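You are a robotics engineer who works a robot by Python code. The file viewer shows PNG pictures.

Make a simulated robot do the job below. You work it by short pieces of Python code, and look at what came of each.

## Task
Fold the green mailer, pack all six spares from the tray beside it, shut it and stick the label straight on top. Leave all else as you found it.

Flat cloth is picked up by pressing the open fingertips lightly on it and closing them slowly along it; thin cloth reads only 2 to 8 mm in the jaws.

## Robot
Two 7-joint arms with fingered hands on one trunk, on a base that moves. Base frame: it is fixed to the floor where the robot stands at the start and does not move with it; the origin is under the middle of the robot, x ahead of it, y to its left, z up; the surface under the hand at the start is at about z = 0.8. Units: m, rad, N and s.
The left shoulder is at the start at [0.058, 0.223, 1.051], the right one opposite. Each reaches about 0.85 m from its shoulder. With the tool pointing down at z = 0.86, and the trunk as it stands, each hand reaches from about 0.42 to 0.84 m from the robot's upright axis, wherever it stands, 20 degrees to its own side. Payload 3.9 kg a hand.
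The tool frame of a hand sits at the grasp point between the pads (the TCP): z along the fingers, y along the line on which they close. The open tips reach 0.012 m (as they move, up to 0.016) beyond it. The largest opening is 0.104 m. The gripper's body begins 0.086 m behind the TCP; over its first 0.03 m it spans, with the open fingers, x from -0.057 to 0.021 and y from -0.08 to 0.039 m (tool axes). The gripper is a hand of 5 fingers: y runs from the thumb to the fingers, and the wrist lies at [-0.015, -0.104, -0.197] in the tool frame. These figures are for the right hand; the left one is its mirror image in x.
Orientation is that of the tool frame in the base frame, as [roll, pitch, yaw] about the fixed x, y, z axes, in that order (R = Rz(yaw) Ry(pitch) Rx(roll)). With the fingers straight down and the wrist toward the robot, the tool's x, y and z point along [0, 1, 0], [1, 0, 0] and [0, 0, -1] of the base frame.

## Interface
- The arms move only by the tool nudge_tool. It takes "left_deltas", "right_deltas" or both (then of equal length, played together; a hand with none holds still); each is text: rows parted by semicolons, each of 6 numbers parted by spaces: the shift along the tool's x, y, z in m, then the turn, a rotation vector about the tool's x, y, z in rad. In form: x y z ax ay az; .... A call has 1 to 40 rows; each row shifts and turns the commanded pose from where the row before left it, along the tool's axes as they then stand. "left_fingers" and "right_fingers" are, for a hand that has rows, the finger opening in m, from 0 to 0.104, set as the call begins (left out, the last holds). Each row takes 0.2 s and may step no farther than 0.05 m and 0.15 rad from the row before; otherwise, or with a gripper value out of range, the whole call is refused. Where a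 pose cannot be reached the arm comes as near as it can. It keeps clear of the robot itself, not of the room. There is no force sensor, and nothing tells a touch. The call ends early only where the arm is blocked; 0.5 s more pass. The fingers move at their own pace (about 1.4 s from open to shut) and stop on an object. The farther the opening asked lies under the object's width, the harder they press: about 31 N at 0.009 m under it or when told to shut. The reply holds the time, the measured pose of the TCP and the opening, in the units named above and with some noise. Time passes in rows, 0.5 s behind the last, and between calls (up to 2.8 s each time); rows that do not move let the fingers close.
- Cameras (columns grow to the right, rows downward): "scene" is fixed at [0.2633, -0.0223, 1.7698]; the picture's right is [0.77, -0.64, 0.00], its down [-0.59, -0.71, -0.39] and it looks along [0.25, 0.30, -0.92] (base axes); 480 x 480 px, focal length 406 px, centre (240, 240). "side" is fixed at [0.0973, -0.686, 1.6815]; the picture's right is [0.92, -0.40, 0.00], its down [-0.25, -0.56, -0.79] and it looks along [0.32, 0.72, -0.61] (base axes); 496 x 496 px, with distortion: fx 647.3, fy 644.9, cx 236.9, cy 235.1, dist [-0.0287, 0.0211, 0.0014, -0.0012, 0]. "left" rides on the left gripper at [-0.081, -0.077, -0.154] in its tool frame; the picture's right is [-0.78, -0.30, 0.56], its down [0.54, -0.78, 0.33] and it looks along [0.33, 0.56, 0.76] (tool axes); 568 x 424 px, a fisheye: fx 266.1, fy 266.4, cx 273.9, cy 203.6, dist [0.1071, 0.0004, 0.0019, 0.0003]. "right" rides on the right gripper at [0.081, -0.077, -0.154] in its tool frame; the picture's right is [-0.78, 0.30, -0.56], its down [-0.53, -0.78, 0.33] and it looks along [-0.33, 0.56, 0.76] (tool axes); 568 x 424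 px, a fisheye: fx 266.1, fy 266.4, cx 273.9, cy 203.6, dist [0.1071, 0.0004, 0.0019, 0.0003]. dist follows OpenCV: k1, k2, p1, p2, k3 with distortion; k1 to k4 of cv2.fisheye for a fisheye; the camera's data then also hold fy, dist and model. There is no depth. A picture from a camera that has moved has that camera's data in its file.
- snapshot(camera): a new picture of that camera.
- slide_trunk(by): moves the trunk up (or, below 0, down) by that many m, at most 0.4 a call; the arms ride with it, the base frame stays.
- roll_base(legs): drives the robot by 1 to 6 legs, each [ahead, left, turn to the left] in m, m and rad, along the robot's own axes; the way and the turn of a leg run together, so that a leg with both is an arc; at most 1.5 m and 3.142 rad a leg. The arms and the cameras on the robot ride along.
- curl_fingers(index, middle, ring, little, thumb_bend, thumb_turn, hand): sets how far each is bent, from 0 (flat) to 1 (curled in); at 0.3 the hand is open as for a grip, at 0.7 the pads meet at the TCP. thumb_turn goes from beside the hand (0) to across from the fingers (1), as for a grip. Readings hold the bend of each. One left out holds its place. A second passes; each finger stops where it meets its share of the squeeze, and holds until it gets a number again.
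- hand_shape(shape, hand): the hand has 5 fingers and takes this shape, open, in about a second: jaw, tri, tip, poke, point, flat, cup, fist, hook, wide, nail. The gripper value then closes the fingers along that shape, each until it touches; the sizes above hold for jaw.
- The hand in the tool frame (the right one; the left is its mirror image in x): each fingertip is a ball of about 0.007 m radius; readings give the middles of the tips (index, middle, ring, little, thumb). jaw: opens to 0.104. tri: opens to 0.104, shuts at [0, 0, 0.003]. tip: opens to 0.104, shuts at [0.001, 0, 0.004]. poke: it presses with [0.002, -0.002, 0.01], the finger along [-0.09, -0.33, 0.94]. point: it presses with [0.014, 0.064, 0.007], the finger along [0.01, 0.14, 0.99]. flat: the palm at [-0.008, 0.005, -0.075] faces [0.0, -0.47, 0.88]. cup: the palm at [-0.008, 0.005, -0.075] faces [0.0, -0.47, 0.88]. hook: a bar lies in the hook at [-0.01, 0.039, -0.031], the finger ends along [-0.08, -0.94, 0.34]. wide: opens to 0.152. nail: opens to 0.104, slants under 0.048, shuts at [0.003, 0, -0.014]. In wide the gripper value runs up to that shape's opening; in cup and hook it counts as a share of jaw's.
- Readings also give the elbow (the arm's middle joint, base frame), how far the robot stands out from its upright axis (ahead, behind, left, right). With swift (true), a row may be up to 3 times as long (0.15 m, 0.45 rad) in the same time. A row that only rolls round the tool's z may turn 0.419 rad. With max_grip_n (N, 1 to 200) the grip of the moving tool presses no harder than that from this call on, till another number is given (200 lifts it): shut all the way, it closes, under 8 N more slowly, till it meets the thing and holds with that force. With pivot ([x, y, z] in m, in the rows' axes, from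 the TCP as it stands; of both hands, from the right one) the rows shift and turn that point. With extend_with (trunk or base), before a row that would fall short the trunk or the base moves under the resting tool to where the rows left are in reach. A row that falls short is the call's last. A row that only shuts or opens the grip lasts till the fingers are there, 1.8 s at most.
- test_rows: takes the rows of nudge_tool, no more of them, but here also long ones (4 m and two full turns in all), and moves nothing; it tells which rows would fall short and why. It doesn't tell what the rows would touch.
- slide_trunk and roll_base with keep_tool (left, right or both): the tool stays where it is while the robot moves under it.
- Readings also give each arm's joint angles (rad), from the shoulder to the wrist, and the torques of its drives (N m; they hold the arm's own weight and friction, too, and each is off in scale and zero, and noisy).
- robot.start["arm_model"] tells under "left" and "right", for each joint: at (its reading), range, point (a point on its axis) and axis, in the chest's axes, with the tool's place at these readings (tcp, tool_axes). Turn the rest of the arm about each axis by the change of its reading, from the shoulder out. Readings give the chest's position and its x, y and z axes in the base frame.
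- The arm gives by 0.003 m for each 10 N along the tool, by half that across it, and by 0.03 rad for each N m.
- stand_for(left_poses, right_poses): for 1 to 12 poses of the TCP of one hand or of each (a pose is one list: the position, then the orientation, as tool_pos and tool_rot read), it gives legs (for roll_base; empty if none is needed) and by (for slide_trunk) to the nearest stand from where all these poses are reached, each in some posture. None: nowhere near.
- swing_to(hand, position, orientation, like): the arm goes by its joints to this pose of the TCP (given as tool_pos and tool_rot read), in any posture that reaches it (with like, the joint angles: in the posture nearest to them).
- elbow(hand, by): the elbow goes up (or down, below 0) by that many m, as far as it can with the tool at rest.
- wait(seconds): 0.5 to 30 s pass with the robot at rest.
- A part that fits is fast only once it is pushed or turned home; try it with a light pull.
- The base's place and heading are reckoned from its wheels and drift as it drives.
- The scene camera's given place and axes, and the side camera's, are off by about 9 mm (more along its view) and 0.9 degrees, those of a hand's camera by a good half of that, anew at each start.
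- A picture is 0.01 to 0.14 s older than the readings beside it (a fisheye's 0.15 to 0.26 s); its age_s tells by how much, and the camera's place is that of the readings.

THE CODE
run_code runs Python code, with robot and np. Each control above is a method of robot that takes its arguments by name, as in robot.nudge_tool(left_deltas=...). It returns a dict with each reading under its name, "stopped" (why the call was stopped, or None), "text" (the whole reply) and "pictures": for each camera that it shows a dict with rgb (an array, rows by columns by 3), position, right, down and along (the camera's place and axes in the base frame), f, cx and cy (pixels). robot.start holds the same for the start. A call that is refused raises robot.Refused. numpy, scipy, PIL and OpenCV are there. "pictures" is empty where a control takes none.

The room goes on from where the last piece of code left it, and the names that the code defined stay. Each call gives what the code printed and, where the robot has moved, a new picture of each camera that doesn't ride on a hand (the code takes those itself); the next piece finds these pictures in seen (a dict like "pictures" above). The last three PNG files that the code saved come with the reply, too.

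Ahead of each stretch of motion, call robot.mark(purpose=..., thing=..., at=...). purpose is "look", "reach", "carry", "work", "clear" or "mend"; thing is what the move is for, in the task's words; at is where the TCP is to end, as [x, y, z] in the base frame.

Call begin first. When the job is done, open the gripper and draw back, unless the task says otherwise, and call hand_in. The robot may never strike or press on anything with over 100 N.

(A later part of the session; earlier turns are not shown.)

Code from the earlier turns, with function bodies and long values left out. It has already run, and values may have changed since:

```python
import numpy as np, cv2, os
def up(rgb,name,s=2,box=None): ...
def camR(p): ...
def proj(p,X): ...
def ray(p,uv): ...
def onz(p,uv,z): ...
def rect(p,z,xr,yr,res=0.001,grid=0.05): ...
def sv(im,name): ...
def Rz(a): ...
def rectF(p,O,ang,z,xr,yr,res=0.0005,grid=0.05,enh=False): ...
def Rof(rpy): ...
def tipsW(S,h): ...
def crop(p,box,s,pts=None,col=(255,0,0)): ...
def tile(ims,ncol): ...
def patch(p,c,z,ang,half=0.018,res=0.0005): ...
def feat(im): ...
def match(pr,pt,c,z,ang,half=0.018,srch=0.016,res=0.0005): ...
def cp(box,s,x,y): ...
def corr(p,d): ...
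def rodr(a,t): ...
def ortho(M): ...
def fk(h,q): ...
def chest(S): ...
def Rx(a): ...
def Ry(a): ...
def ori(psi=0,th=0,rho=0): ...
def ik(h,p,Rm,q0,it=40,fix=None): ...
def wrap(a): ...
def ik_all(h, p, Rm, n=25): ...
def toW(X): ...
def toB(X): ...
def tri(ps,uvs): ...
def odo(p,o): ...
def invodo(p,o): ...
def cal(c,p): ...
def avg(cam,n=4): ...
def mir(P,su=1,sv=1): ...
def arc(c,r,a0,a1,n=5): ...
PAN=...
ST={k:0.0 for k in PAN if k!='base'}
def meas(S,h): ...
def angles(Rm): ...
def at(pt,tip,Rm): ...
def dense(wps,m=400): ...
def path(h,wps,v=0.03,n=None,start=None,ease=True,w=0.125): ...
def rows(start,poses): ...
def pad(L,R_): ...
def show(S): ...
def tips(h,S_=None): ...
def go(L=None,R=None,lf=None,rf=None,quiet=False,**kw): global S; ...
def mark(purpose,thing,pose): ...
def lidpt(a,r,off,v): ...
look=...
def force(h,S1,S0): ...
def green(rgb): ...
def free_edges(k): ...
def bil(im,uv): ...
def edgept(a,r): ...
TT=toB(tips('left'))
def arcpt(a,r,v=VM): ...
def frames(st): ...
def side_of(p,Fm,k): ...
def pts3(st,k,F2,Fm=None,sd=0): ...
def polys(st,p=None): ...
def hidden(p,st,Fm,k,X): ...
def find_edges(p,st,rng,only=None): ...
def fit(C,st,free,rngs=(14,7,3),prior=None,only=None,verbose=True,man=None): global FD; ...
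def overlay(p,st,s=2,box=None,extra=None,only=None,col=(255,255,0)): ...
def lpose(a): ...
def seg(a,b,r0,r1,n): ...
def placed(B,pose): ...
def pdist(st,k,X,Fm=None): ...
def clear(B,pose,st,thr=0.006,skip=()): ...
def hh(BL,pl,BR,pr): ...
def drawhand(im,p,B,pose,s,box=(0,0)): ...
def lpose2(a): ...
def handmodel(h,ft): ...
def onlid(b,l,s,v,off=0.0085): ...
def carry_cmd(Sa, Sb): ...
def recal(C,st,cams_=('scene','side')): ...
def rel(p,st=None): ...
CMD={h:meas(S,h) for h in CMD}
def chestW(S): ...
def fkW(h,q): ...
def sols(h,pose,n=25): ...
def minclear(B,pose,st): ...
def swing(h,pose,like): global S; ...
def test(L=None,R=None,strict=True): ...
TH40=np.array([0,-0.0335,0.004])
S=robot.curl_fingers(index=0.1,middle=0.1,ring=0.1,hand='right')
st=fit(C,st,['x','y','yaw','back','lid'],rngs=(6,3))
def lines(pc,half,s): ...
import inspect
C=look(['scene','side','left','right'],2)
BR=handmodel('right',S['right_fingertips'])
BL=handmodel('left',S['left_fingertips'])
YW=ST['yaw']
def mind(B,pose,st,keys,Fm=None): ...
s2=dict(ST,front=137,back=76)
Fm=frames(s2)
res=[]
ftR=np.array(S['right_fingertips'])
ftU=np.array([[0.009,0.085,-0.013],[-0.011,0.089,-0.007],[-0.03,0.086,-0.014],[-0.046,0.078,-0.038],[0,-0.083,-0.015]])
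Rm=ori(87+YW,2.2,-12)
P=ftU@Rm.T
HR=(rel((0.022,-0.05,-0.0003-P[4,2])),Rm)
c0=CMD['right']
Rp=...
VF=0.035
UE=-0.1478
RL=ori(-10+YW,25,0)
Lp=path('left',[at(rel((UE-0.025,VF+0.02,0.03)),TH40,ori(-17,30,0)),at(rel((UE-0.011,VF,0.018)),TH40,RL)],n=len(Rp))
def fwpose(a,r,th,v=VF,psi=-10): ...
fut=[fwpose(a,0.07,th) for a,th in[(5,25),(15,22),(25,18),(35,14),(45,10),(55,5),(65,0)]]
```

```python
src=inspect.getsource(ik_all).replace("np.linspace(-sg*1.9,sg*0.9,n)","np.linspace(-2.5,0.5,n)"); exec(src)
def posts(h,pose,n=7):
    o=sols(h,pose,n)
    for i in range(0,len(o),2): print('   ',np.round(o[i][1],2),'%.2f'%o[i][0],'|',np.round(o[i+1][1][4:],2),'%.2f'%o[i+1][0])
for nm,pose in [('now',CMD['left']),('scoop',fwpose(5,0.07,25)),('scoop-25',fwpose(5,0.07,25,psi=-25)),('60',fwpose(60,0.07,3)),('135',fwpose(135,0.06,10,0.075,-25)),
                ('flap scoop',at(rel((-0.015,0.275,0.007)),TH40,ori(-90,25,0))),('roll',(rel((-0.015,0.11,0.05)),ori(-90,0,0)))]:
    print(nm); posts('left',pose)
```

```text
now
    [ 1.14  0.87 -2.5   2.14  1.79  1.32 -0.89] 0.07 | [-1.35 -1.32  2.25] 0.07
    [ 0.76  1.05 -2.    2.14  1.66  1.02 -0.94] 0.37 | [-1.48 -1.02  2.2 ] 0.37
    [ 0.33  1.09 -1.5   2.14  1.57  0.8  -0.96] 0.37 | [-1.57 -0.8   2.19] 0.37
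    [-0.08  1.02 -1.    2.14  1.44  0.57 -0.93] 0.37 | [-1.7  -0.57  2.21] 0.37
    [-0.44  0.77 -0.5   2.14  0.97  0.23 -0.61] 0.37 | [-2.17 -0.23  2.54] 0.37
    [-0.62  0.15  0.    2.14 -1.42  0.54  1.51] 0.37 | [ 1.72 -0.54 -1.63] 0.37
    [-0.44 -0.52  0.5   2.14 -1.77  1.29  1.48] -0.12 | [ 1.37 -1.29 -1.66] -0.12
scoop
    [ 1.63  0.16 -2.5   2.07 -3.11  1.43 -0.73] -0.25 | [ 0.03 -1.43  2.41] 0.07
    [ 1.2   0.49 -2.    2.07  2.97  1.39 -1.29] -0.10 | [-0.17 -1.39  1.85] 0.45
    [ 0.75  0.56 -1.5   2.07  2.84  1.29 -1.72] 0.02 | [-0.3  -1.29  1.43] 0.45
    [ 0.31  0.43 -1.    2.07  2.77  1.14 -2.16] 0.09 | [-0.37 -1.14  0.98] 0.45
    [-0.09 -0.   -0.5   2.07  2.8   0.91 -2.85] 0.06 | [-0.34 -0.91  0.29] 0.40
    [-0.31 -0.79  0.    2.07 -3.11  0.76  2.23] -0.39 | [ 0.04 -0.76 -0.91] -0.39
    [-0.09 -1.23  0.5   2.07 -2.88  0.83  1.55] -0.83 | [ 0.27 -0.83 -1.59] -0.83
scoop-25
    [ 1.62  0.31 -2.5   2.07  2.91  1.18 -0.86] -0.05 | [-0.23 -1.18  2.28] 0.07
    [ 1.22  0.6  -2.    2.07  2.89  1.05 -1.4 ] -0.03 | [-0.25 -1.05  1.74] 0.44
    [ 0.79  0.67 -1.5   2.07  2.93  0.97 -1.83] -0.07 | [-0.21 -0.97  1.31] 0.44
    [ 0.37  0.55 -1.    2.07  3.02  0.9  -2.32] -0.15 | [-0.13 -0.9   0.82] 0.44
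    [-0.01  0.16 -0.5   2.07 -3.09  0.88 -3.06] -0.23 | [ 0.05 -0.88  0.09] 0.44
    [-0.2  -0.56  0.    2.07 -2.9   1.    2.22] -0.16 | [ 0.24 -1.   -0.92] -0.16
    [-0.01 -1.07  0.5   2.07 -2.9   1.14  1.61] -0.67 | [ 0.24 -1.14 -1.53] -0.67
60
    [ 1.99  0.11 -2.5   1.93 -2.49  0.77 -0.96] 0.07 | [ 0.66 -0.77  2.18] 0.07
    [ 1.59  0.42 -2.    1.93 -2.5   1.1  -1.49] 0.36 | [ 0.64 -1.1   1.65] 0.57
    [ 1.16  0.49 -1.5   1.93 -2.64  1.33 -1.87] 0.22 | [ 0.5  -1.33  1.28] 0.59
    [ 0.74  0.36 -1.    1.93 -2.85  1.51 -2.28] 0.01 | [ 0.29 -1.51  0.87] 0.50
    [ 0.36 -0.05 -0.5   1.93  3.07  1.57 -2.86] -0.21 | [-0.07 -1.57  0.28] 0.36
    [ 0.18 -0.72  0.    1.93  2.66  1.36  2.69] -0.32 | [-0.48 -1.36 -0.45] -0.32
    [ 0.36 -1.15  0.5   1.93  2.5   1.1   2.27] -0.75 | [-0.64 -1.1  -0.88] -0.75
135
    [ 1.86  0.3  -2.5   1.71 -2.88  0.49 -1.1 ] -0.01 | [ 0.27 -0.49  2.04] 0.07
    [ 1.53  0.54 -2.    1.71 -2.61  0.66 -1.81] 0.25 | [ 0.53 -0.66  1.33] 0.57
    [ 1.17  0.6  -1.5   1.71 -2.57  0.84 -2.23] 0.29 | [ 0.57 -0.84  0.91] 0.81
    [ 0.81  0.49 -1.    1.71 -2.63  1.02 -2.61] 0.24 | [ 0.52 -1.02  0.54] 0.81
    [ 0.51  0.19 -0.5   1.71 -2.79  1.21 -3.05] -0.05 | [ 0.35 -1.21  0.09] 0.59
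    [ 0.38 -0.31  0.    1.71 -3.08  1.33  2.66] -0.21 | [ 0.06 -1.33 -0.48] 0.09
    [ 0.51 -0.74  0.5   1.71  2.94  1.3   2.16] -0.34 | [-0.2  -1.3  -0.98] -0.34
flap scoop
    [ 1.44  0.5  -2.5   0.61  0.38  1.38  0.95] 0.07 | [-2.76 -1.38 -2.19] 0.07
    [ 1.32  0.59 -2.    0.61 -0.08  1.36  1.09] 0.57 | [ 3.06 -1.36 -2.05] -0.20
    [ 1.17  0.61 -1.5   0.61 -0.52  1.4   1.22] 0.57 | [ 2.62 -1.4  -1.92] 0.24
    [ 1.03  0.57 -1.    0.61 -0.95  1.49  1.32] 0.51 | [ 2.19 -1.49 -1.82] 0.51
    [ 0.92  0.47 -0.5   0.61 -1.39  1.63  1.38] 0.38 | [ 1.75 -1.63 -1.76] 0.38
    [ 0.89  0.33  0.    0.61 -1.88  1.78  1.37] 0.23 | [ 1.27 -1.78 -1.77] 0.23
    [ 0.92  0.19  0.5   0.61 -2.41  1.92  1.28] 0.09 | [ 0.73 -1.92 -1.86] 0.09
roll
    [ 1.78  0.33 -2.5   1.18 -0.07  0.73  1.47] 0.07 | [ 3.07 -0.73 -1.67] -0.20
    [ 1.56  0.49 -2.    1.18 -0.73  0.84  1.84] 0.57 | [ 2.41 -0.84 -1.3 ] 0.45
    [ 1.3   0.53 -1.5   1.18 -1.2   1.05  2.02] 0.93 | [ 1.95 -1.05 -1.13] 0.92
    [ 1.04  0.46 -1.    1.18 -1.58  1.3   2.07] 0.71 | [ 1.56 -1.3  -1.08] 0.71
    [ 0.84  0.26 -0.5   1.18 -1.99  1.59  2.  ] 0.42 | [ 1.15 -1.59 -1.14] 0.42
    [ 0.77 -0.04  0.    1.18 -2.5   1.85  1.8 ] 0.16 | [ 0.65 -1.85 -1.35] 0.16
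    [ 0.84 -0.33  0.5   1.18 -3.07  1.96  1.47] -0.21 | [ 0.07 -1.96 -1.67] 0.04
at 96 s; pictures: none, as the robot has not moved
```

```python
q0=np.array(S['left_joint angles'])
for tg in [at(rel((UE-0.03,VF+0.03,0.06)),TH40,ori(-15,27,0)),at(rel((UE-0.06,VF+0.06,0.08)),TH40,ori(-20,30,0))]:
  o=sols('left',tg,13)
  for mg,q1 in o:
    if q1[5]<0 and -2.1<q1[2]<-0.9 and mg>0.1:
        P=[fkW('left',q0+(q1-q0)*t) for t in np.linspace(0,1,13)]
        zm=[]
        for p_ in P:
            X=np.vstack(list(placed(BL,p_[:2]).values())); dd=np.hypot(np.maximum(-0.186-X[:,0],0),np.maximum(X[:,2],0))-X[:,3]; zm.append(dd.min())
        print(np.round(q1,2),'table',round(min(zm),3),'hh',min(hh(BL,p_[:2],BR,CMD['right']) for p_ in P),'\n',np.round([p_[0] for p_ in P[::2]],2).tolist())
```

```text
[ 1.26  0.65 -2.    2.32 -0.21 -1.44  1.78] table 0.01 hh (0.054, 'index', 'palm') 
 [[-0.24, 0.13, 0.03], [-0.32, 0.03, 0.05], [-0.39, 0.01, 0.04], [-0.41, 0.03, -0.0], [-0.35, 0.05, -0.03], [-0.26, 0.07, -0.01], [-0.16, 0.07, 0.08]]
[ 1.03  0.7  -1.75  2.32 -0.25 -1.39  1.58] table 0.014 hh (0.054, 'index', 'palm') 
 [[-0.24, 0.13, 0.03], [-0.32, 0.03, 0.05], [-0.38, 0.0, 0.04], [-0.4, 0.01, 0.01], [-0.34, 0.03, -0.02], [-0.25, 0.05, 0.0], [-0.16, 0.07, 0.08]]
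[ 0.79  0.71 -1.5   2.32 -0.27 -1.34  1.39] table 0.02 hh (0.054, 'index', 'palm') 
 [[-0.24, 0.13, 0.03], [-0.31, 0.03, 0.06], [-0.37, -0.0, 0.05], [-0.39, -0.0, 0.02], [-0.34, 0.01, -0.01], [-0.25, 0.04, 0.01], [-0.16, 0.07, 0.08]]
[ 0.56  0.68 -1.25  2.32 -0.29 -1.29  1.19] table 0.032 hh (0.054, 'index', 'palm') 
 [[-0.24, 0.13, 0.03], [-0.31, 0.03, 0.06], [-0.37, -0.01, 0.06], [-0.38, -0.02, 0.03], [-0.33, -0.01, 0.01], [-0.24, 0.02, 0.03], [-0.16, 0.07, 0.08]]
[ 0.33  0.59 -1.    2.32 -0.3  -1.22  0.97] table 0.046 hh (0.053, 'ring', 'palm') 
 [[-0.24, 0.13, 0.03], [-0.31, 0.02, 0.07], [-0.36, -0.03, 0.08], [-0.37, -0.05, 0.06], [-0.32, -0.04, 0.04], [-0.24, -0.01, 0.05], [-0.16, 0.07, 0.08]]
at 96 s; pictures: none, as the robot has not moved
```

```python
tg=at(rel((UE-0.045,VF+0.05,0.10)),TH40,ori(-18,30,0))
o=[x for x in sols('left',tg,13) if x[1][5]<0 and abs(x[1][2]+1.25)<0.01][0]; q1=o[1]
P=[fkW('left',q0+(q1-q0)*t) for t in np.linspace(0,1,21)]; zm=[]
for p_ in P:
    X=np.vstack(list(placed(BL,p_[:2]).values())); dd=np.hypot(np.maximum(-0.186-X[:,0],0),np.maximum(X[:,2],0))-X[:,3]; zm.append(dd.min())
print(np.round(q1,2),np.round(zm,3),min(hh(BL,p_[:2],BR,CMD['right']) for p_ in P))
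if min(zm[2:])>0.04:
    mark('reach','green mailer',tg); swing('left',tg,q1)
```

```text
[ 0.6   0.81 -1.25  2.47 -0.26 -1.27  1.2 ] [0.052 0.071 0.091 0.11  0.127 0.142 0.154 0.162 0.166 0.165 0.16  0.149
 0.135 0.117 0.099 0.082 0.071 0.07  0.078 0.079 0.093] (0.086, 'index', 'cam')
t 99.1 stopped None chest [-0.57   0.015  0.389] [-0.305, 0.086]
left [-0.1757  0.0942  0.1206] [-17.9  30.2  -0.2] err mm [-0.1  0.9  0.4] mrad [-4. -2. -1.] w 0.0496 jaw [0.51, 0.51, 0.51, 0.51, 0.5, 1.0] 
   q [0.538, 0.782, -1.182, 2.468, -0.262, -1.262, 1.148] tau [7.02, 3.3, 4.33, 4.76, -1.01, 0.53, 0.02] elb [-0.41  0.45  0.18]
right [-0.0743 -0.0121 -0.0044] [80.   3.  -0.2] err mm [ 2.1 -0.   5.1] mrad [-10.  -1.  -1.] w 0.1549 fingers [0.1, 0.1, 0.1, 0.0, 0.0, 1.0] 
   q [1.443, 0.487, -1.991, 1.447, 2.026, -0.466, -0.791] tau [13.33, -1.1, 2.63, 1.19, 0.34, 0.15, 0.12] elb [-0.23 -0.34  0.33]
at 99 s; pictures: scene, side
```

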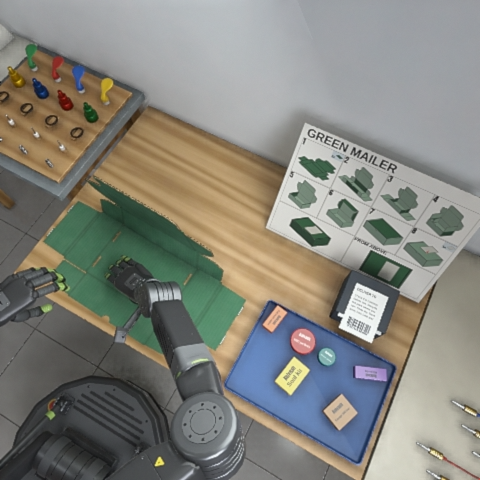

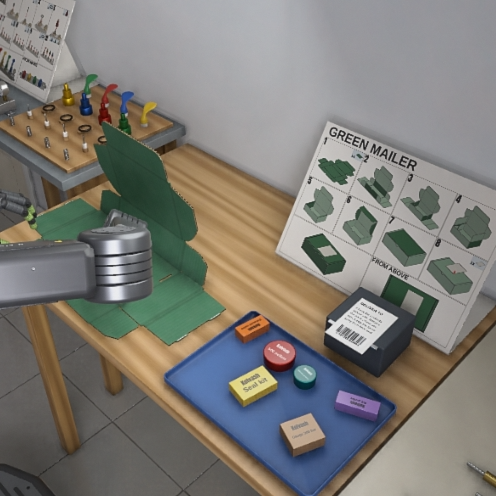

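```python
Lp=path('left',[at(rel((UE-0.017,VF+0.008,0.04)),TH40,ori(-13,26,0)),at(rel((UE-0.011,VF,0.018)),TH40,RL)],n=len(Rp))
print(min(hh(BL,a,BR,b) for a,b in zip(Lp,Rp)))
test(L=Lp+fut,R=Rp)
mark('reach','green mailer',Lp[-1]); S0=S
go(L=Lp,R=Rp); print(tips('right').round(4),tips('left').round(4)[4])
look(n=5); st=fit(C,ST,['x','y','yaw','back','lid'],rngs=(8,5,3))
TT=toB(tips('left')); uv=proj(C['left'],TT)[4].astype(int); bx=(uv[0]-50,uv[1]-45,uv[0]+50,uv[1]+45)
sv(tile([overlay(C['left'],st,8,bx),crop(C['left'],bx,8,TT)],2),'a.png'); sv(overlay(C['right'],st,2),'b.png')
```

```text
(0.078, 'index_tip', 'palm')
t 101.8 stopped None chest [-0.571  0.015  0.388] [-0.305, 0.086]
left [-0.1429  0.0434  0.0365] [-12.4  25.1  -0.3] err mm [-1.4 -0.6  0.7] mrad [-4. -0. -0.] w 0.0496 jaw [0.51, 0.51, 0.51, 0.51, 0.5, 1.0] 
   q [0.52, 0.527, -1.246, 2.133, -0.346, -1.274, 1.196] tau [8.67, 1.35, 4.68, 5.56, -0.92, 0.35, -0.01] elb [-0.39  0.39  0.13]
right [ 0.0084 -0.0419 -0.0055] [ 84.5   1.7 -12.4] err mm [1.  0.7 6.3] mrad [-9. -6. -1.] w 0.1552 fingers [0.1, 0.1, 0.1, 0.0, 0.0, 1.0] 
   q [1.372, 0.459, -1.854, 1.204, 2.032, -0.541, -1.115] tau [15.09, 0.43, 2.06, 0.17, -0.07, 0.2, 0.06] elb [-0.24 -0.33  0.31]
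[[ 0.0045  0.044   0.0071]
 [ 0.0263  0.0478  0.0074]
 [ 0.043   0.0409  0.0175]
 [ 0.0528  0.0307  0.0437]
 [-0.0024 -0.1256  0.0077]] [-0.1709  0.0495  0.0187]
fit {'left': 146, 'right': 105, 'scene': 185, 'side': 202} med 0.25 x=-13.0(0.4) y=9.6(0.5) yaw=-3.0(0.0) back=72.9(0.3) lid=25.3(0.4)
at 102 s; pictures: scene, side, a.png, b.png
```

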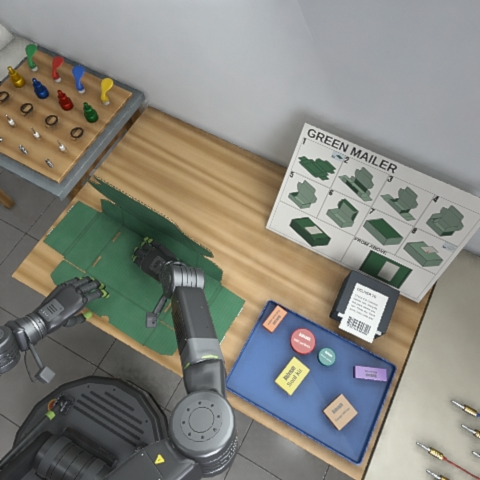

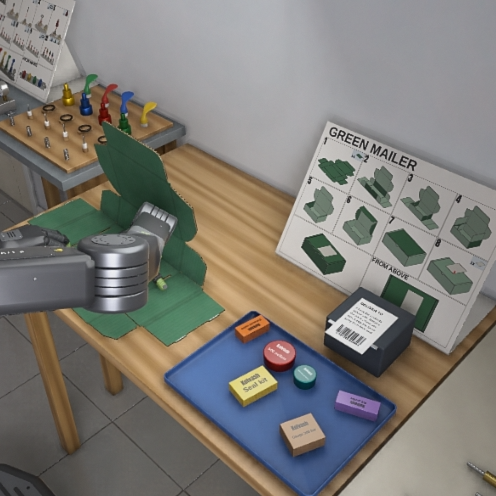

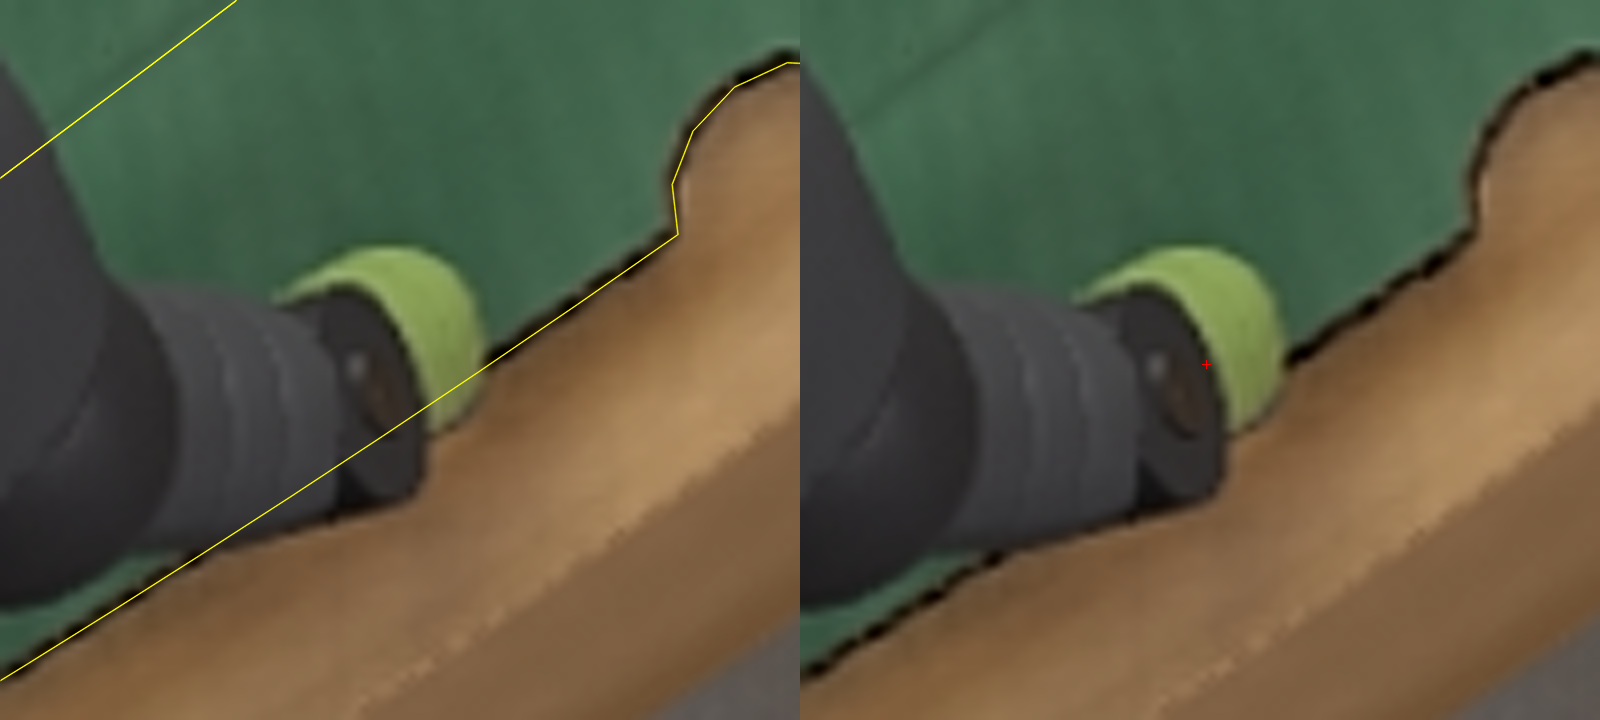

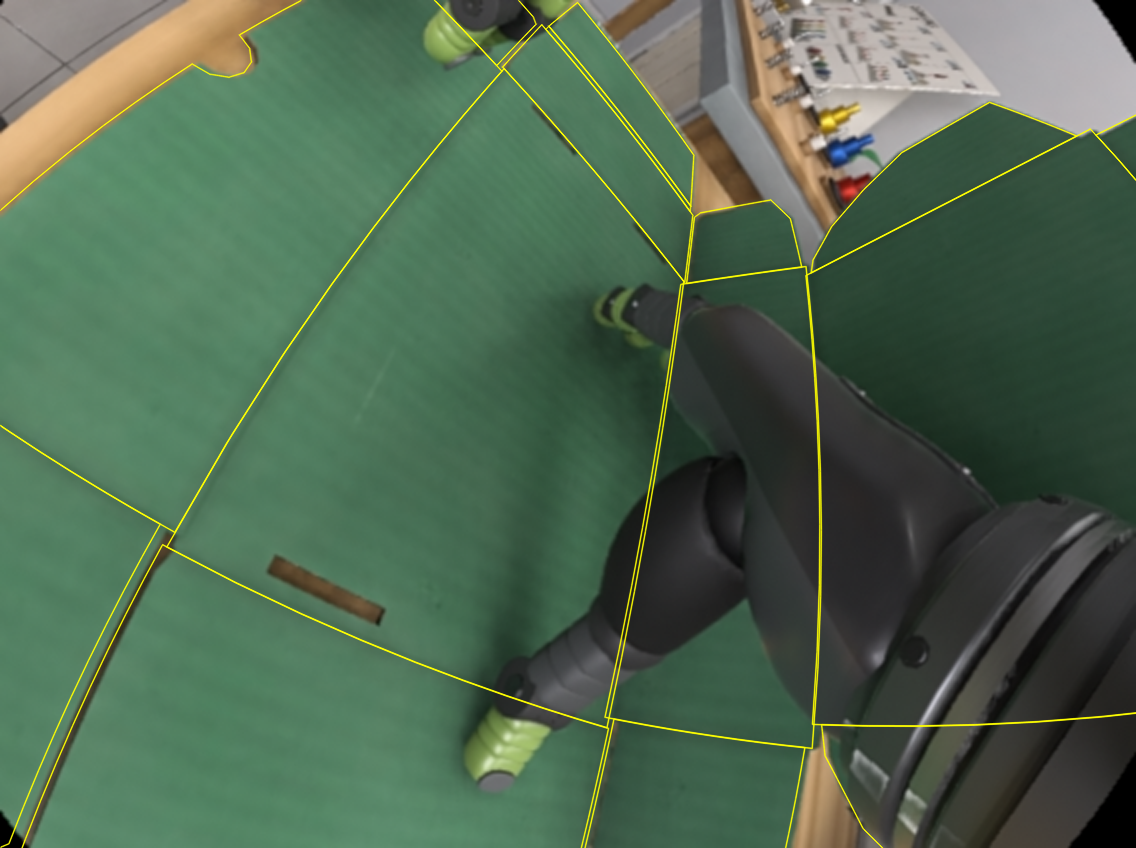

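```python
ST.update({k:st[k] for k in('x','y','yaw','back','lid')})
Lp=[at(rel((UE-0.010,VF,z)),TH40,RL) for z in(0.011,0.007,0.0045,0.003,0.003)]
mark('work','green mailer',at(rel((UE+0.0045,VF,0.003)),TH40,RL)); S0=S
go(L=Lp,quiet=True); print(tips('left').round(4)[4],S['left_fingertips'][4],force('left',S,S0)); S1=S
Lp=[at(rel((UE+d,VF,0.003)),TH40,RL) for d in(-0.007,-0.004,-0.001,0.0015,0.0035,0.0045,0.0045)]
go(L=Lp); print(tips('left').round(4)[4],S['left_fingertips'][4],force('left',S,S1),force('left',S,S0),rel((UE,VF,0)))
look(n=5); st=fit(C,ST,['x','y','yaw','front'],rngs=(6,3))
TT=toB(tips('left')); uv=proj(C['left'],TT)[4].astype(int); bx=(uv[0]-40,uv[1]-35,uv[0]+40,uv[1]+35)
uv=proj(C['scene'],TT)[4].astype(int); b2=(uv[0]-25,uv[1]-22,uv[0]+25,uv[1]+22)
sv(tile([crop(C['left'],bx,10,TT),crop(C['scene'],b2,16,TT)],2),'a.png')
```

```text
[-0.1685  0.0517  0.009 ] [-0.0001, -0.0312, 0.0031] [ 0.9 -0.6 -5.6]
t 105.3 stopped None chest [-0.575  0.016  0.391] [-0.305, 0.086]
left [-0.1312  0.044   0.0272] [-12.7  24.3  -0.2] err mm [-4.9 -1.8  6.4] mrad [-0. 13. -4.] w 0.054 jaw [0.51, 0.51, 0.51, 0.51, 0.47, 1.0] 
   q [0.543, 0.522, -1.246, 2.075, -0.311, -1.234, 1.201] tau [8.15, 3.27, 4.46, 0.66, -0.72, -0.17, -0.17] elb [-0.38  0.39  0.14]
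right [ 0.0079 -0.0431 -0.0066] [ 84.4   1.9 -12.4] err mm [ 0.5 -0.5  5.2] mrad [-6. -6. -1.] w 0.1561 fingers [0.08, 0.1, 0.1, 0.0, 0.0, 1.0] 
   q [1.365, 0.457, -1.848, 1.199, 2.033, -0.541, -1.122] tau [14.01, 0.31, 3.05, 0.97, 0.08, 0.06, 0.13] elb [-0.24 -0.33  0.31]
[-0.1629  0.0502  0.0095] [-0.0009, -0.0367, 0.0029] [ 9.1 -0.8 -4.9] [ 10.1  -1.5 -10.5] [-0.15882399  0.05218618  0.        ]
fit {'left': 141, 'right': 94, 'scene': 182, 'side': 202} med 0.26 x=-13.4(0.4) y=10.0(0.4) yaw=-2.9(0.0) front=-0.2(0.3)
at 105 s; pictures: scene, side, a.png
```

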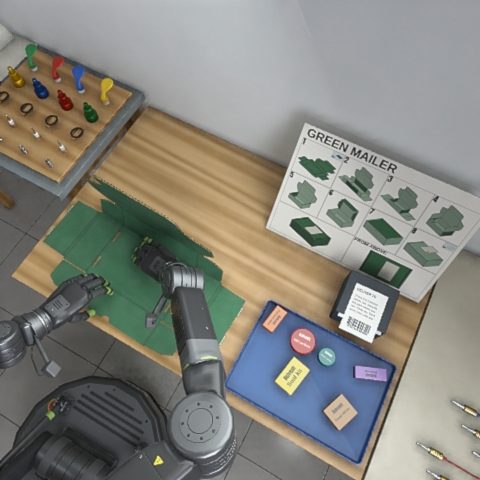

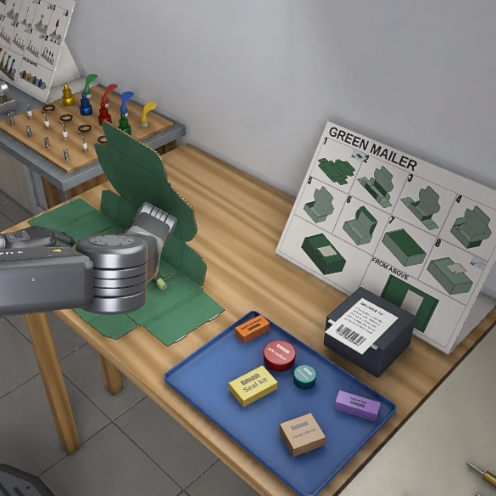

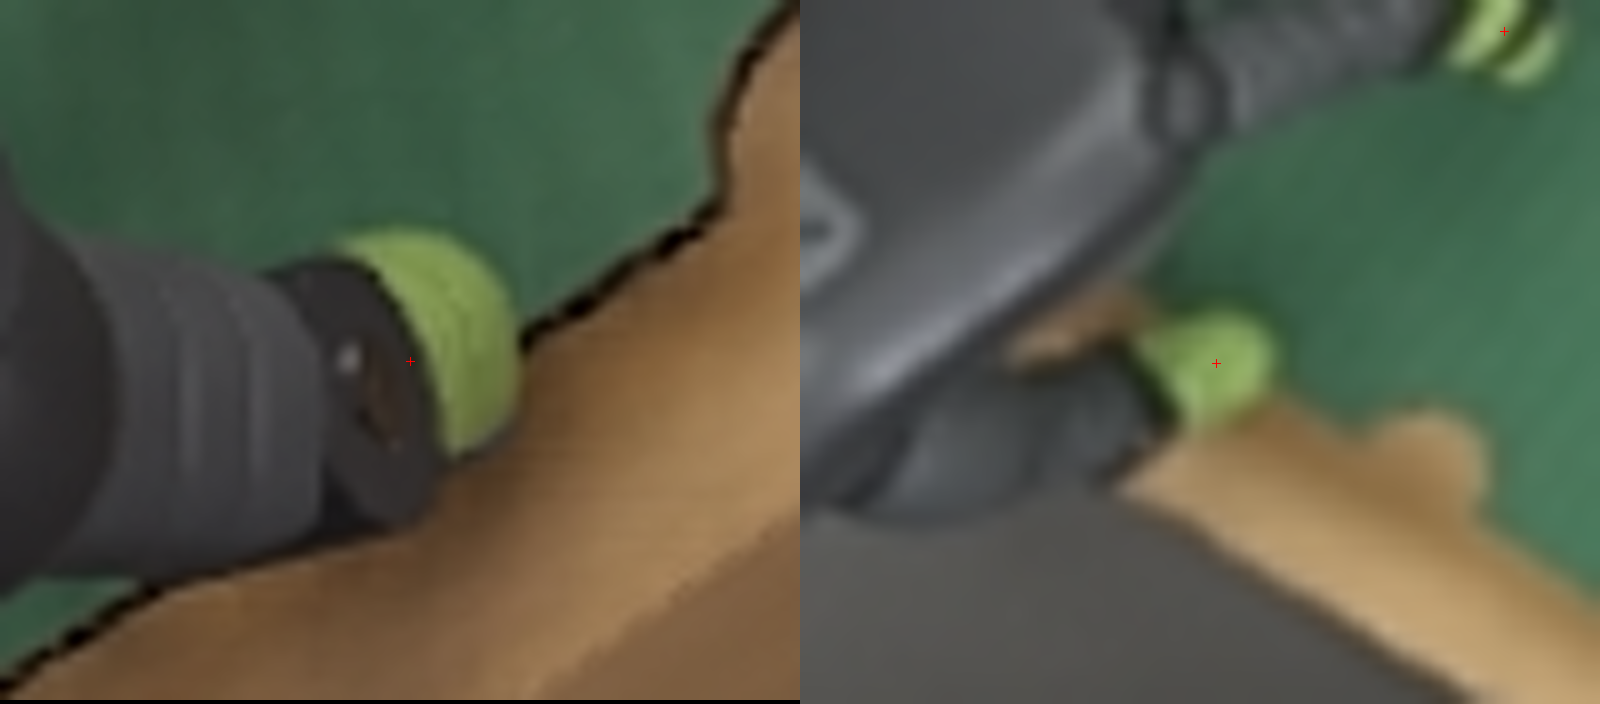

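```python
KT=TH40+RL.T@(Rz(np.radians(YW))@np.array([0.0037,0,-0.009]))
def fwp(a,r,th,K=None,v=VF,psi=-10): a=np.radians(a); return at(rel((-0.0765-r*np.cos(a),v,0.0003+r*np.sin(a))),KT if K is None else K,ori(psi+YW,th,0))
Lp=[fwp(a,r,th) for a,r,th in[(-3,0.0632,25),(0,0.0632,25),(2.5,0.0634,25),(5.5,0.0637,24.5),(10,0.064,23),(16,0.0643,21),(23,0.0646,18),(31,0.065,15),(39,0.065,12),(46,0.065,9),(50,0.065,7.5)]]
test(L=Lp); mark('work','green mailer',Lp[-1])
go(L=Lp); print(tips('left').round(4)[4],S['left_fingertips'][4])
look(n=4); st=fit(C,dict(ST,front=40),['x','y','yaw','front'],rngs=(20,10,5,3))
sv(overlay(C['left'],st,2),'a.png'); sv(overlay(C['right'],st,2),'b.png')
```

```text
t 108.0 stopped None chest [-0.571  0.014  0.388] [-0.305, 0.086]
left [-0.0979  0.0434  0.0684] [-12.8   7.6  -0.2] err mm [0.4 0.3 0.3] mrad [-3. -1. -5.] w 0.0492 jaw [0.51, 0.51, 0.51, 0.51, 0.52, 1.0] 
   q [0.775, 0.431, -1.108, 2.004, 0.236, -1.456, 0.988] tau [11.41, 0.83, 5.55, 4.66, -0.81, 0.54, 0.06] elb [-0.32  0.36  0.17]
right [ 0.0097 -0.0419 -0.006 ] [ 84.3   1.9 -12.3] err mm [2.3 0.7 5.8] mrad [-6. -5. -3.] w 0.156 fingers [0.08, 0.1, 0.1, 0.0, 0.0, 1.0] 
   q [1.37, 0.459, -1.852, 1.204, 2.032, -0.538, -1.115] tau [13.59, 0.05, 2.56, 0.65, 0.25, -0.07, 0.0] elb [-0.23 -0.33  0.32]
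[-0.1293  0.0505  0.061 ] [0.0, -0.0328, 0.0031]
fit {'left': 161, 'right': 114, 'scene': 179, 'side': 187} med 0.41 x=-9.6(0.4) y=9.6(0.4) yaw=-3.9(0.0) front=-0.2(0.4)
at 108 s; pictures: scene, side, a.png, b.png
```

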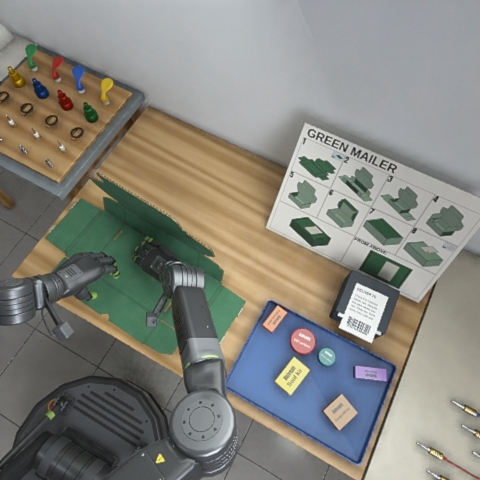

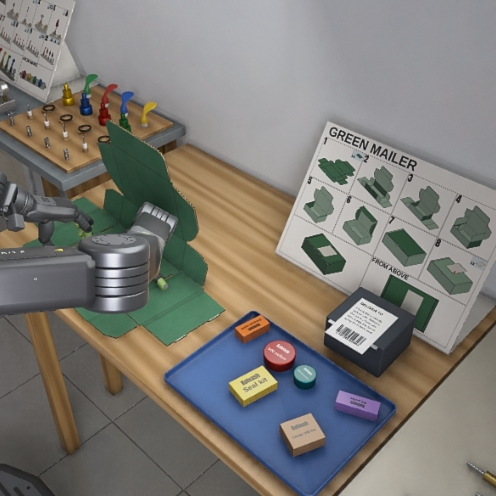

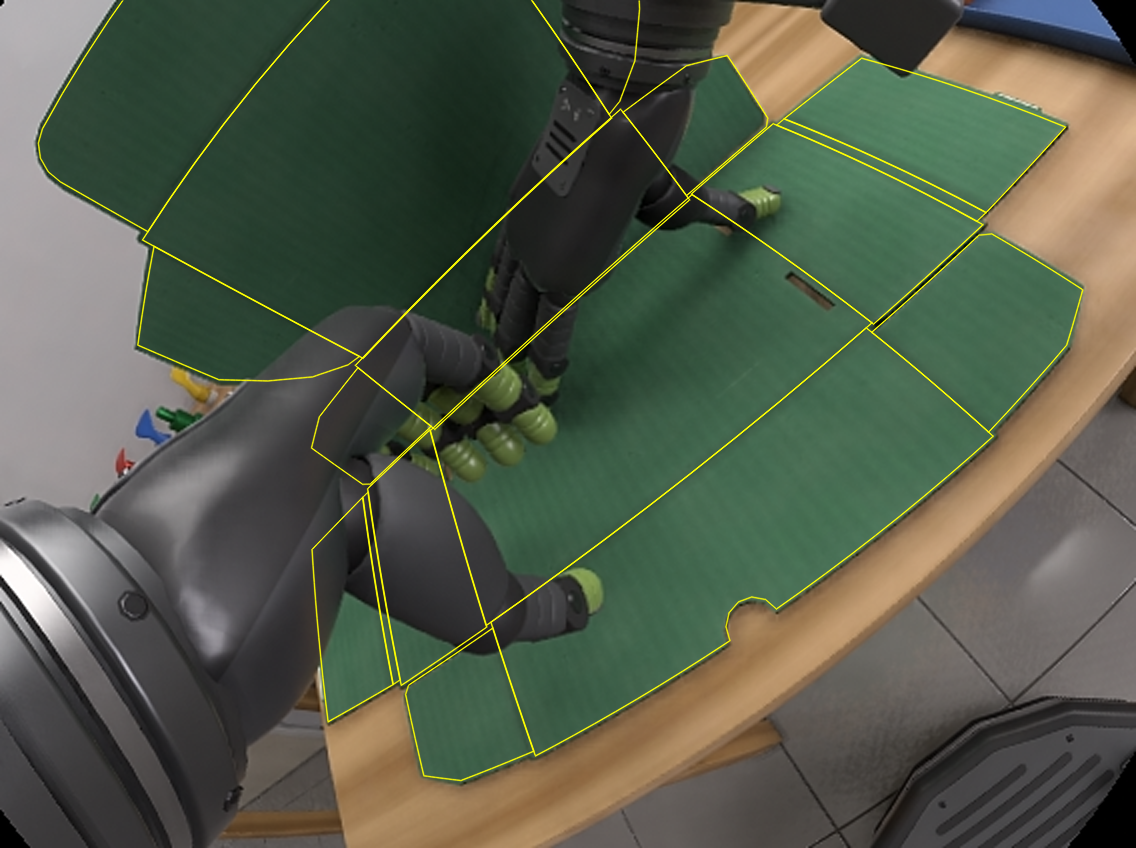

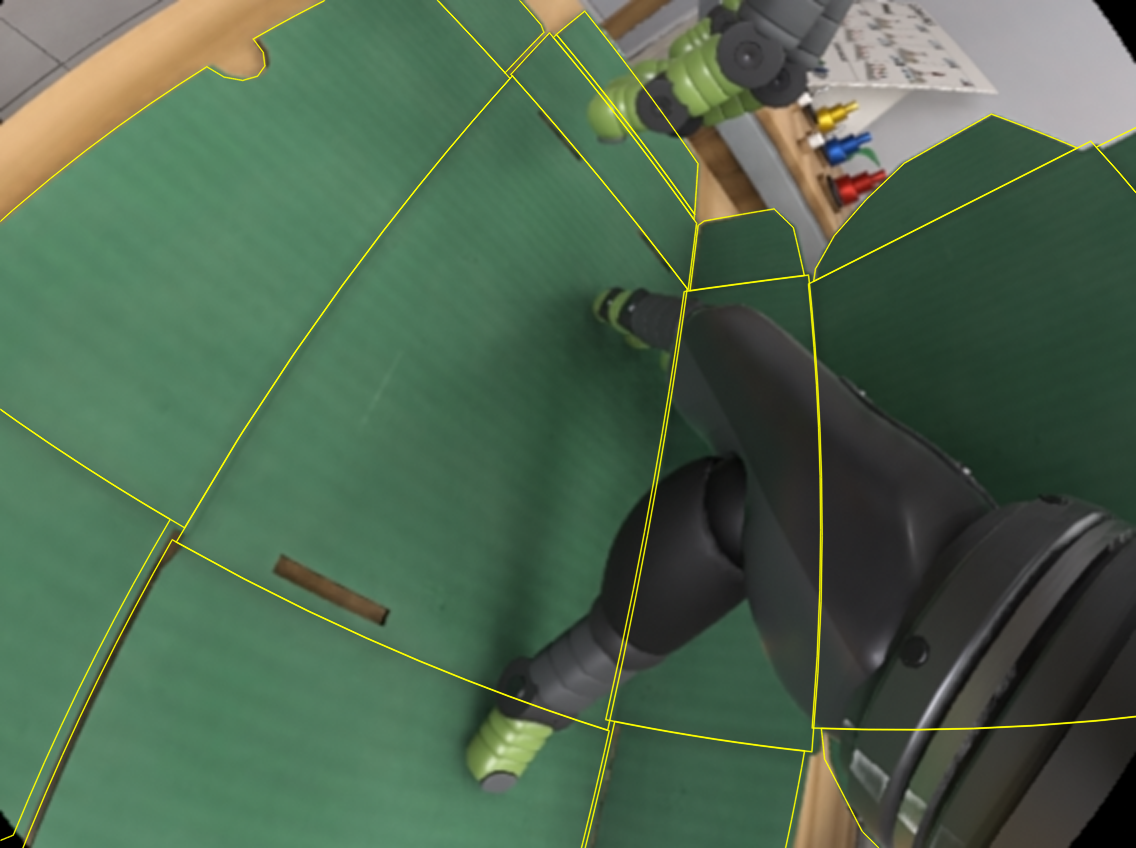

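```python
ST.update({k:st[k] for k in('x','y','yaw')})
def bp(p,K,psi,th,rho=0,st=None): st=st or ST; return at(rel(p,st),K,ori(psi+st['yaw'],th,rho))
def unrel(p,st=None): st=st or ST; return (np.array(p,float)-np.array([st['x'],st['y'],0]))@Rz(np.radians(st['yaw']))
def turned(st,piv,d):
    s=dict(st); c=Rz(np.radians(d))@(np.array([st['x'],st['y'],0])-[piv[0],piv[1],0])+[piv[0],piv[1],0]; s.update(x=c[0],y=c[1],yaw=st['yaw']+d); return s
def earpt(k,a,r,s,off,st=None):
    # point at r from the ear's hinge, s up its wall, off outside the ear's outer face, for ear angle a (box-relative result)
    st=dict(st or ST); st[k]=a; Fm=frames(st); sv_=1 if k[-1]=='L' else -1; su_=1 if k[0]=='b' else -1
    return unrel(Fm[k][0]@np.array([su_*(0.0765+s),sv_*(0.115+r),-off])+Fm[k][1],st)
piv=tips('right')[4]; print(piv,unrel(piv))
IL=np.array([-0.0061,0.0324,0.0044]); BR=handmodel('right',S['right_fingertips']); BL=handmodel('left',S['left_fingertips'])
for d in (0,14,27):
    s2=turned(ST,piv,d); Rd=Rz(np.radians(d)); pr=(Rd@(CMD['right'][0]-piv)+piv,Rd@CMD['right'][1])
    print(d,'corner',rel((-0.0705,0.266,0),s2).round(3),'wall',rel((-0.1478,0.1,0),s2).round(3)); posts('right',pr)
for ps,th,rho in [(0,10,-35),(0,20,-35),(-10,20,-30),(0,20,-45),(0,30,-35),(-20,20,-35)]:
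    out=[]
    for a in (0,45,90,135):
        pl=bp(earpt('beL',a,0.042,0.045,0.009),IL,ps,th,rho); out.append([c for c in clear(BL,pl,dict(ST,beL=a),0.008) if 'index_tip/beL' not in c]+[hh(BL,pl,BR,CMD['right'])[0]])
    print(ps,th,rho,out)
```

```text
[-0.00050091 -0.12575443  0.00711022] [ 0.01831789 -0.1344088   0.00711022]
0 corner [-0.062  0.28   0.   ] wall [-0.15   0.119  0.   ]
    [ 1.65  0.25 -2.5   1.18  0.14  0.36  1.23] 0.07 | [-3.   -0.36 -1.91] -0.14
    [ 1.43  0.42 -2.    1.18 -0.9   0.47  1.91] 0.57 | [ 2.25 -0.47 -1.23] 0.57
    [ 1.17  0.47 -1.5   1.18 -1.43  0.71  2.1 ] 0.87 | [ 1.72 -0.71 -1.04] 0.87
    [ 0.91  0.39 -1.    1.18 -1.8   0.98  2.08] 0.79 | [ 1.35 -0.98 -1.06] 0.79
    [ 0.71  0.18 -0.5   1.18 -2.17  1.25  1.95] 0.58 | [ 0.97 -1.25 -1.19] 0.58
    [ 0.64 -0.12  0.    1.18 -2.6   1.49  1.7 ] 0.26 | [ 0.54 -1.49 -1.44] 0.28
    [ 0.71 -0.41  0.5   1.18 -3.05  1.59  1.39] -0.19 | [ 0.09 -1.59 -1.75] -0.01
14 corner [-0.158  0.253  0.   ] wall [-0.205  0.076  0.   ]
    [ 1.64  0.25 -2.5   1.15  0.1   0.55  1.08] 0.07 | [-3.04 -0.55 -2.07] -0.17
    [ 1.43  0.42 -2.    1.15 -0.71  0.63  1.56] 0.57 | [ 2.43 -0.63 -1.58] 0.43
    [ 1.17  0.46 -1.5   1.15 -1.25  0.85  1.77] 0.86 | [ 1.89 -0.85 -1.37] 0.86
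    [ 0.92  0.38 -1.    1.15 -1.65  1.11  1.8 ] 0.79 | [ 1.49 -1.11 -1.34] 0.79
    [ 0.73  0.19 -0.5   1.15 -2.06  1.38  1.72] 0.59 | [ 1.08 -1.38 -1.42] 0.59
    [ 0.66 -0.1   0.    1.15 -2.53  1.63  1.51] 0.30 | [ 0.61 -1.63 -1.64] 0.30
    [ 0.73 -0.38  0.5   1.15 -3.03  1.74  1.21] -0.17 | [ 0.11 -1.74 -1.93] 0.02
27 corner [-0.239  0.208  0.   ] wall [-0.245  0.025  0.   ]
    [ 1.63  0.25 -2.5   1.1   0.05  0.73  0.95] 0.07 | [-3.09 -0.73 -2.19] -0.23
    [ 1.43  0.41 -2.    1.1  -0.64  0.81  1.32] 0.57 | [ 2.5  -0.81 -1.82] 0.37
    [ 1.18  0.45 -1.5   1.1  -1.15  1.    1.52] 0.85 | [ 1.99 -1.   -1.63] 0.85
    [ 0.94  0.37 -1.    1.1  -1.57  1.25  1.57] 0.76 | [ 1.57 -1.25 -1.57] 0.76
    [ 0.76  0.18 -0.5   1.1  -2.    1.52  1.51] 0.49 | [ 1.15 -1.52 -1.63] 0.49
    [ 0.69 -0.09  0.    1.1  -2.49  1.76  1.32] 0.25 | [ 0.65 -1.76 -1.82] 0.25
    [ 0.76 -0.36  0.5   1.1  -3.03  1.87  1.04] -0.17 | [ 0.11 -1.87 -2.11] 0.04
0 10 -35 [['index/beL 5', 'middle_tip/beL 4', 'ring_tip/beL 8', 0.108], [0.108], ['index/beL 5', 0.084], ['index/beL -2', 'middle_tip/beL 8', 'middle/beL 3', 0.054]]
0 20 -35 [['index/beL 2', 'middle_tip/beL 5', 'thumb_tip/outL 6', 0.107], ['index/beL 6', 0.105], ['index/beL 5', 0.084], ['index/beL -0', 'middle_tip/beL 7', 'middle/beL 4', 0.053]]
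-10 20 -30 [['index/beL 3', 'middle_tip/beL 7', 'thumb_tip/outL 7', 0.118], ['index/beL 5', 0.109], ['index/beL 2', 0.084], ['index/beL -2', 'middle_tip/beL 6', 'middle/beL 1', 0.054]]
0 20 -45 [['index/beL 3', 'middle_tip/beL 7', 'thumb_tip/table 6', 'thumb_tip/outL 6', 0.106], ['index/beL 8', 0.104], ['index/beL 6', 0.084], ['index/beL 0', 'middle_tip/beL 5', 'middle/beL 2', 0.053]]
0 30 -35 [['index/beL -2', 'middle_tip/beL 7', 'middle/beL 8', 'thumb_tip/table -3', 'thumb_tip/outL -4', 'thumb/table 5', 'thumb/outL 4', 0.107], ['index/beL 5', 'thumb_tip/table 7', 'thumb_tip/outL 6', 0.103], ['index/beL 5', 0.082], ['index/beL 2', 'middle_tip/beL 6', 'middle/beL 5', 0.05]]
-20 20 -35 [['index/beL 4', 'thumb_tip/outL 6', 0.12], ['index/beL 5', 0.109], ['index/beL 2', 0.084], ['index/beL -3', 'middle_tip/beL 2', 'middle/back 8', 'middle/lid 7', 'middle/beL -4', 'middle/duL 5', 'ring_tip/beL 5', 'ring/back 2', 'ring/beL 1', 'ring/duL 5', 0.054]]
at 108 s; pictures: none, as the robot has not moved
```

```python
from scipy.optimize import minimize_scalar
def area(P): P=np.array(P); return 0.5*abs(np.dot(P[:,0],np.roll(P[:,1],1))-np.dot(P[:,1],np.roll(P[:,0],1)))
def supports(shr):
    X=[];Wt=[]
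    for k in('base','front','feL','feR','outL','outR','inL','inR'):
        P=np.array(PAN[k][3],float); lo,hi=P.min(0),P.max(0); c=(lo+hi)/2; e=(hi-lo)/2*shr
        for a in(-1,1):
            for b in(-1,1): X.append(c+e*[a,b]); Wt.append(area(P)/4)
    A=sum(area(PAN[k][3]) for k in('back','lid','tuck','beL','beR','duL','duR'))
    for b in(-1,1): X.append([0.0765,b*0.1185*shr]); Wt.append(A/2)
    return np.array(X),np.array(Wt)
def pushsim(st,cp,targets,shr):
    X,Wt=supports(shr); st=dict(st)
    for tg in targets:
        for _ in range(4):
            d=unrel(tg,st)[:2]-cp; d=d/(4-_); r=X-cp
            w=minimize_scalar(lambda w:(Wt*np.linalg.norm(d+w*np.c_[-r[:,1],r[:,0]],axis=1)).sum(),bounds=(-0.3,0.3),method='bounded',options={'xatol':1e-7}).x
            pw=rel((*cp,0),st); dw=Rz(np.radians(st['yaw']))[:2,:2]@d; st=turned(st,pw,np.degrees(w)); st['x']+=dw[0]; st['y']+=dw[1]
    return st
cpt=earpt('beL',0,0.045,0.045,0.009); print(cpt)
for pv in [(0.02,-0.12),(0.05,-0.12),(0.09,-0.12)]:
  pw=rel((*pv,0))
  tg=[rel(cpt,turned(ST,pw,d)) for d in np.linspace(2,25,12)]
  for shr in(0.58,1):
    s2=pushsim(ST,cpt[:2],tg,shr); print(pv,shr,[round(s2[k],3) for k in('x','y','yaw')],'corner',rel((-0.0705,0.266,0),s2).round(3),'wall',rel((-0.1478,0.1,0),s2).round(3),'Rflap',rel((-0.0705,-0.266,0),s2).round(3))
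```

```text
[0.09832092 0.16       0.03891542]
(0.02, -0.12) 0.58 [np.float64(-0.052), np.float64(-0.008), np.float64(23.324)] corner [-0.223  0.208  0.   ] wall [-0.228  0.025  0.   ] Rflap [-0.012 -0.28   0.   ]
(0.02, -0.12) 1 [np.float64(-0.066), np.float64(-0.005), np.float64(19.031)] corner [-0.22   0.223  0.   ] wall [-0.239  0.041  0.   ] Rflap [-0.046 -0.28   0.   ]
(0.05, -0.12) 0.58 [np.float64(-0.048), np.float64(-0.021), np.float64(23.984)] corner [-0.221  0.193  0.   ] wall [-0.224  0.01   0.   ] Rflap [-0.005 -0.293  0.   ]
(0.05, -0.12) 1 [np.float64(-0.062), np.float64(-0.019), np.float64(19.729)] corner [-0.218  0.208  0.   ] wall [-0.235  0.026  0.   ] Rflap [-0.039 -0.293  0.   ]
(0.09, -0.12) 0.58 [np.float64(-0.046), np.float64(-0.038), np.float64(23.782)] corner [-0.218  0.177  0.   ] wall [-0.222 -0.006  0.   ] Rflap [-0.004 -0.31   0.   ]
(0.09, -0.12) 1 [np.float64(-0.061), np.float64(-0.036), np.float64(19.41)] corner [-0.215  0.192  0.   ] wall [-0.233  0.01   0.   ] Rflap [-0.039 -0.31   0.   ]
at 108 s; pictures: none, as the robot has not moved
```

```python
EO=(0,10,-35)
La=path('left',[bp((0.03,0.16,0.085),IL,-4,10,-18),bp((0.085,0.208,0.07),IL,*EO),bp((0.115,0.195,0.052),IL,*EO),bp((0.110,0.165,0.041),IL,*EO)],v=0.028)
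pw=rel((0.0,-0.13,0)); ds=[0,0.7,2,4,6.5,9,11.5,14,16.5,19,21.5,23.5,25,25.7]
Lb=[];Rb=[]
c0=CMD['right']; Ra=[c0]*(len(La)-3)+[(c0[0]+[-0.003*k,0,z],c0[1]) for k,z in((0,0.006),(1,0.015),(2,0.024))]
sts=[]
for d in ds:
    sb=turned(ST,pw,d); tg=rel(cpt,sb); s2=pushsim(sts[-1] if sts else ST,cpt[:2],[tg],0.8); sts.append(s2)
    Lb.append(at(tg,IL,ori(s2['yaw']+EO[0],*EO[1:])))
    Rb.append((rel(unrel(c0[0])+[-0.012,0,0.028],s2),Rz(np.radians(s2['yaw']-ST['yaw']))@c0[1]))
print([round(sts[-1][k],3) for k in('x','y','yaw')],len(La))
for p_ in La: print(clear(BL,p_,ST,0.008),end=' ')
print(min(hh(BL,a,BR,b) for a,b in zip(La+Lb,Ra+Rb)),clear(BR,Rb[-1],sts[-1],0.015))
se=sts[-1]; fut=[bp(earpt('beL',a,0.042,0.045,0.009,se),IL,*EO,st=se) for a in range(15,136,15)]
test(L=La+Lb+fut,R=Ra+Rb)
mark('mend','green mailer',Lb[-1])
go(L=La+Lb,R=Ra+Rb)
look(n=4); st=fit(C,se,['x','y','yaw','back','lid','beL'],rngs=(30,16,8,4,3))
sv(overlay(C['left'],st,2),'a.png'); sv(overlay(C['scene'],st,4,(0,150,280,400)),'b.png')
```

```text
[np.float64(-0.065), np.float64(0.0), np.float64(22.306)] 14
[] [] [] [] [] [] [] [] [] [] [] [] [] [] (0.048, 'index', 'index') []
t 114.0 stopped None chest [-0.571  0.016  0.39 ] [-0.305, 0.086]
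left [-0.0679  0.1808  0.033 ] [ 22.3   9.9 -35.2] err mm [-0.7  0.3 -0.4] mrad [-4.  1. -1.] w 0.0495 jaw [0.5, 0.51, 0.51, 0.51, 0.52, 1.0] 
   q [0.159, 0.607, -0.49, 2.009, 0.12, -0.892, 1.321] tau [7.57, 5.09, 4.7, 5.99, -0.44, 0.76, -0.02] elb [-0.48  0.42  0.12]
right [-0.0383 -0.0427  0.0171] [110.8   2.4 -11.9] err mm [-0.5  0.8  0.9] mrad [2. 3. 1.] w 0.1542 fingers [0.11, 0.1, 0.1, 0.0, 0.0, 1.0] 
   q [1.344, 0.494, -1.728, 1.222, 2.171, -0.888, -1.593] tau [20.08, -0.1, 5.98, 0.47, 0.62, 0.3, 0.06] elb [-0.24 -0.34  0.31]
fit {'left': 45, 'right': 141, 'scene': 206, 'side': 186} med 0.34 x=-61.6(0.4) y=-0.2(0.4) yaw=20.8(0.1) back=73.2(0.3) lid=24.8(0.4) beL=3.5(0.8)
at 114 s; pictures: scene, side, a.png, b.png
```

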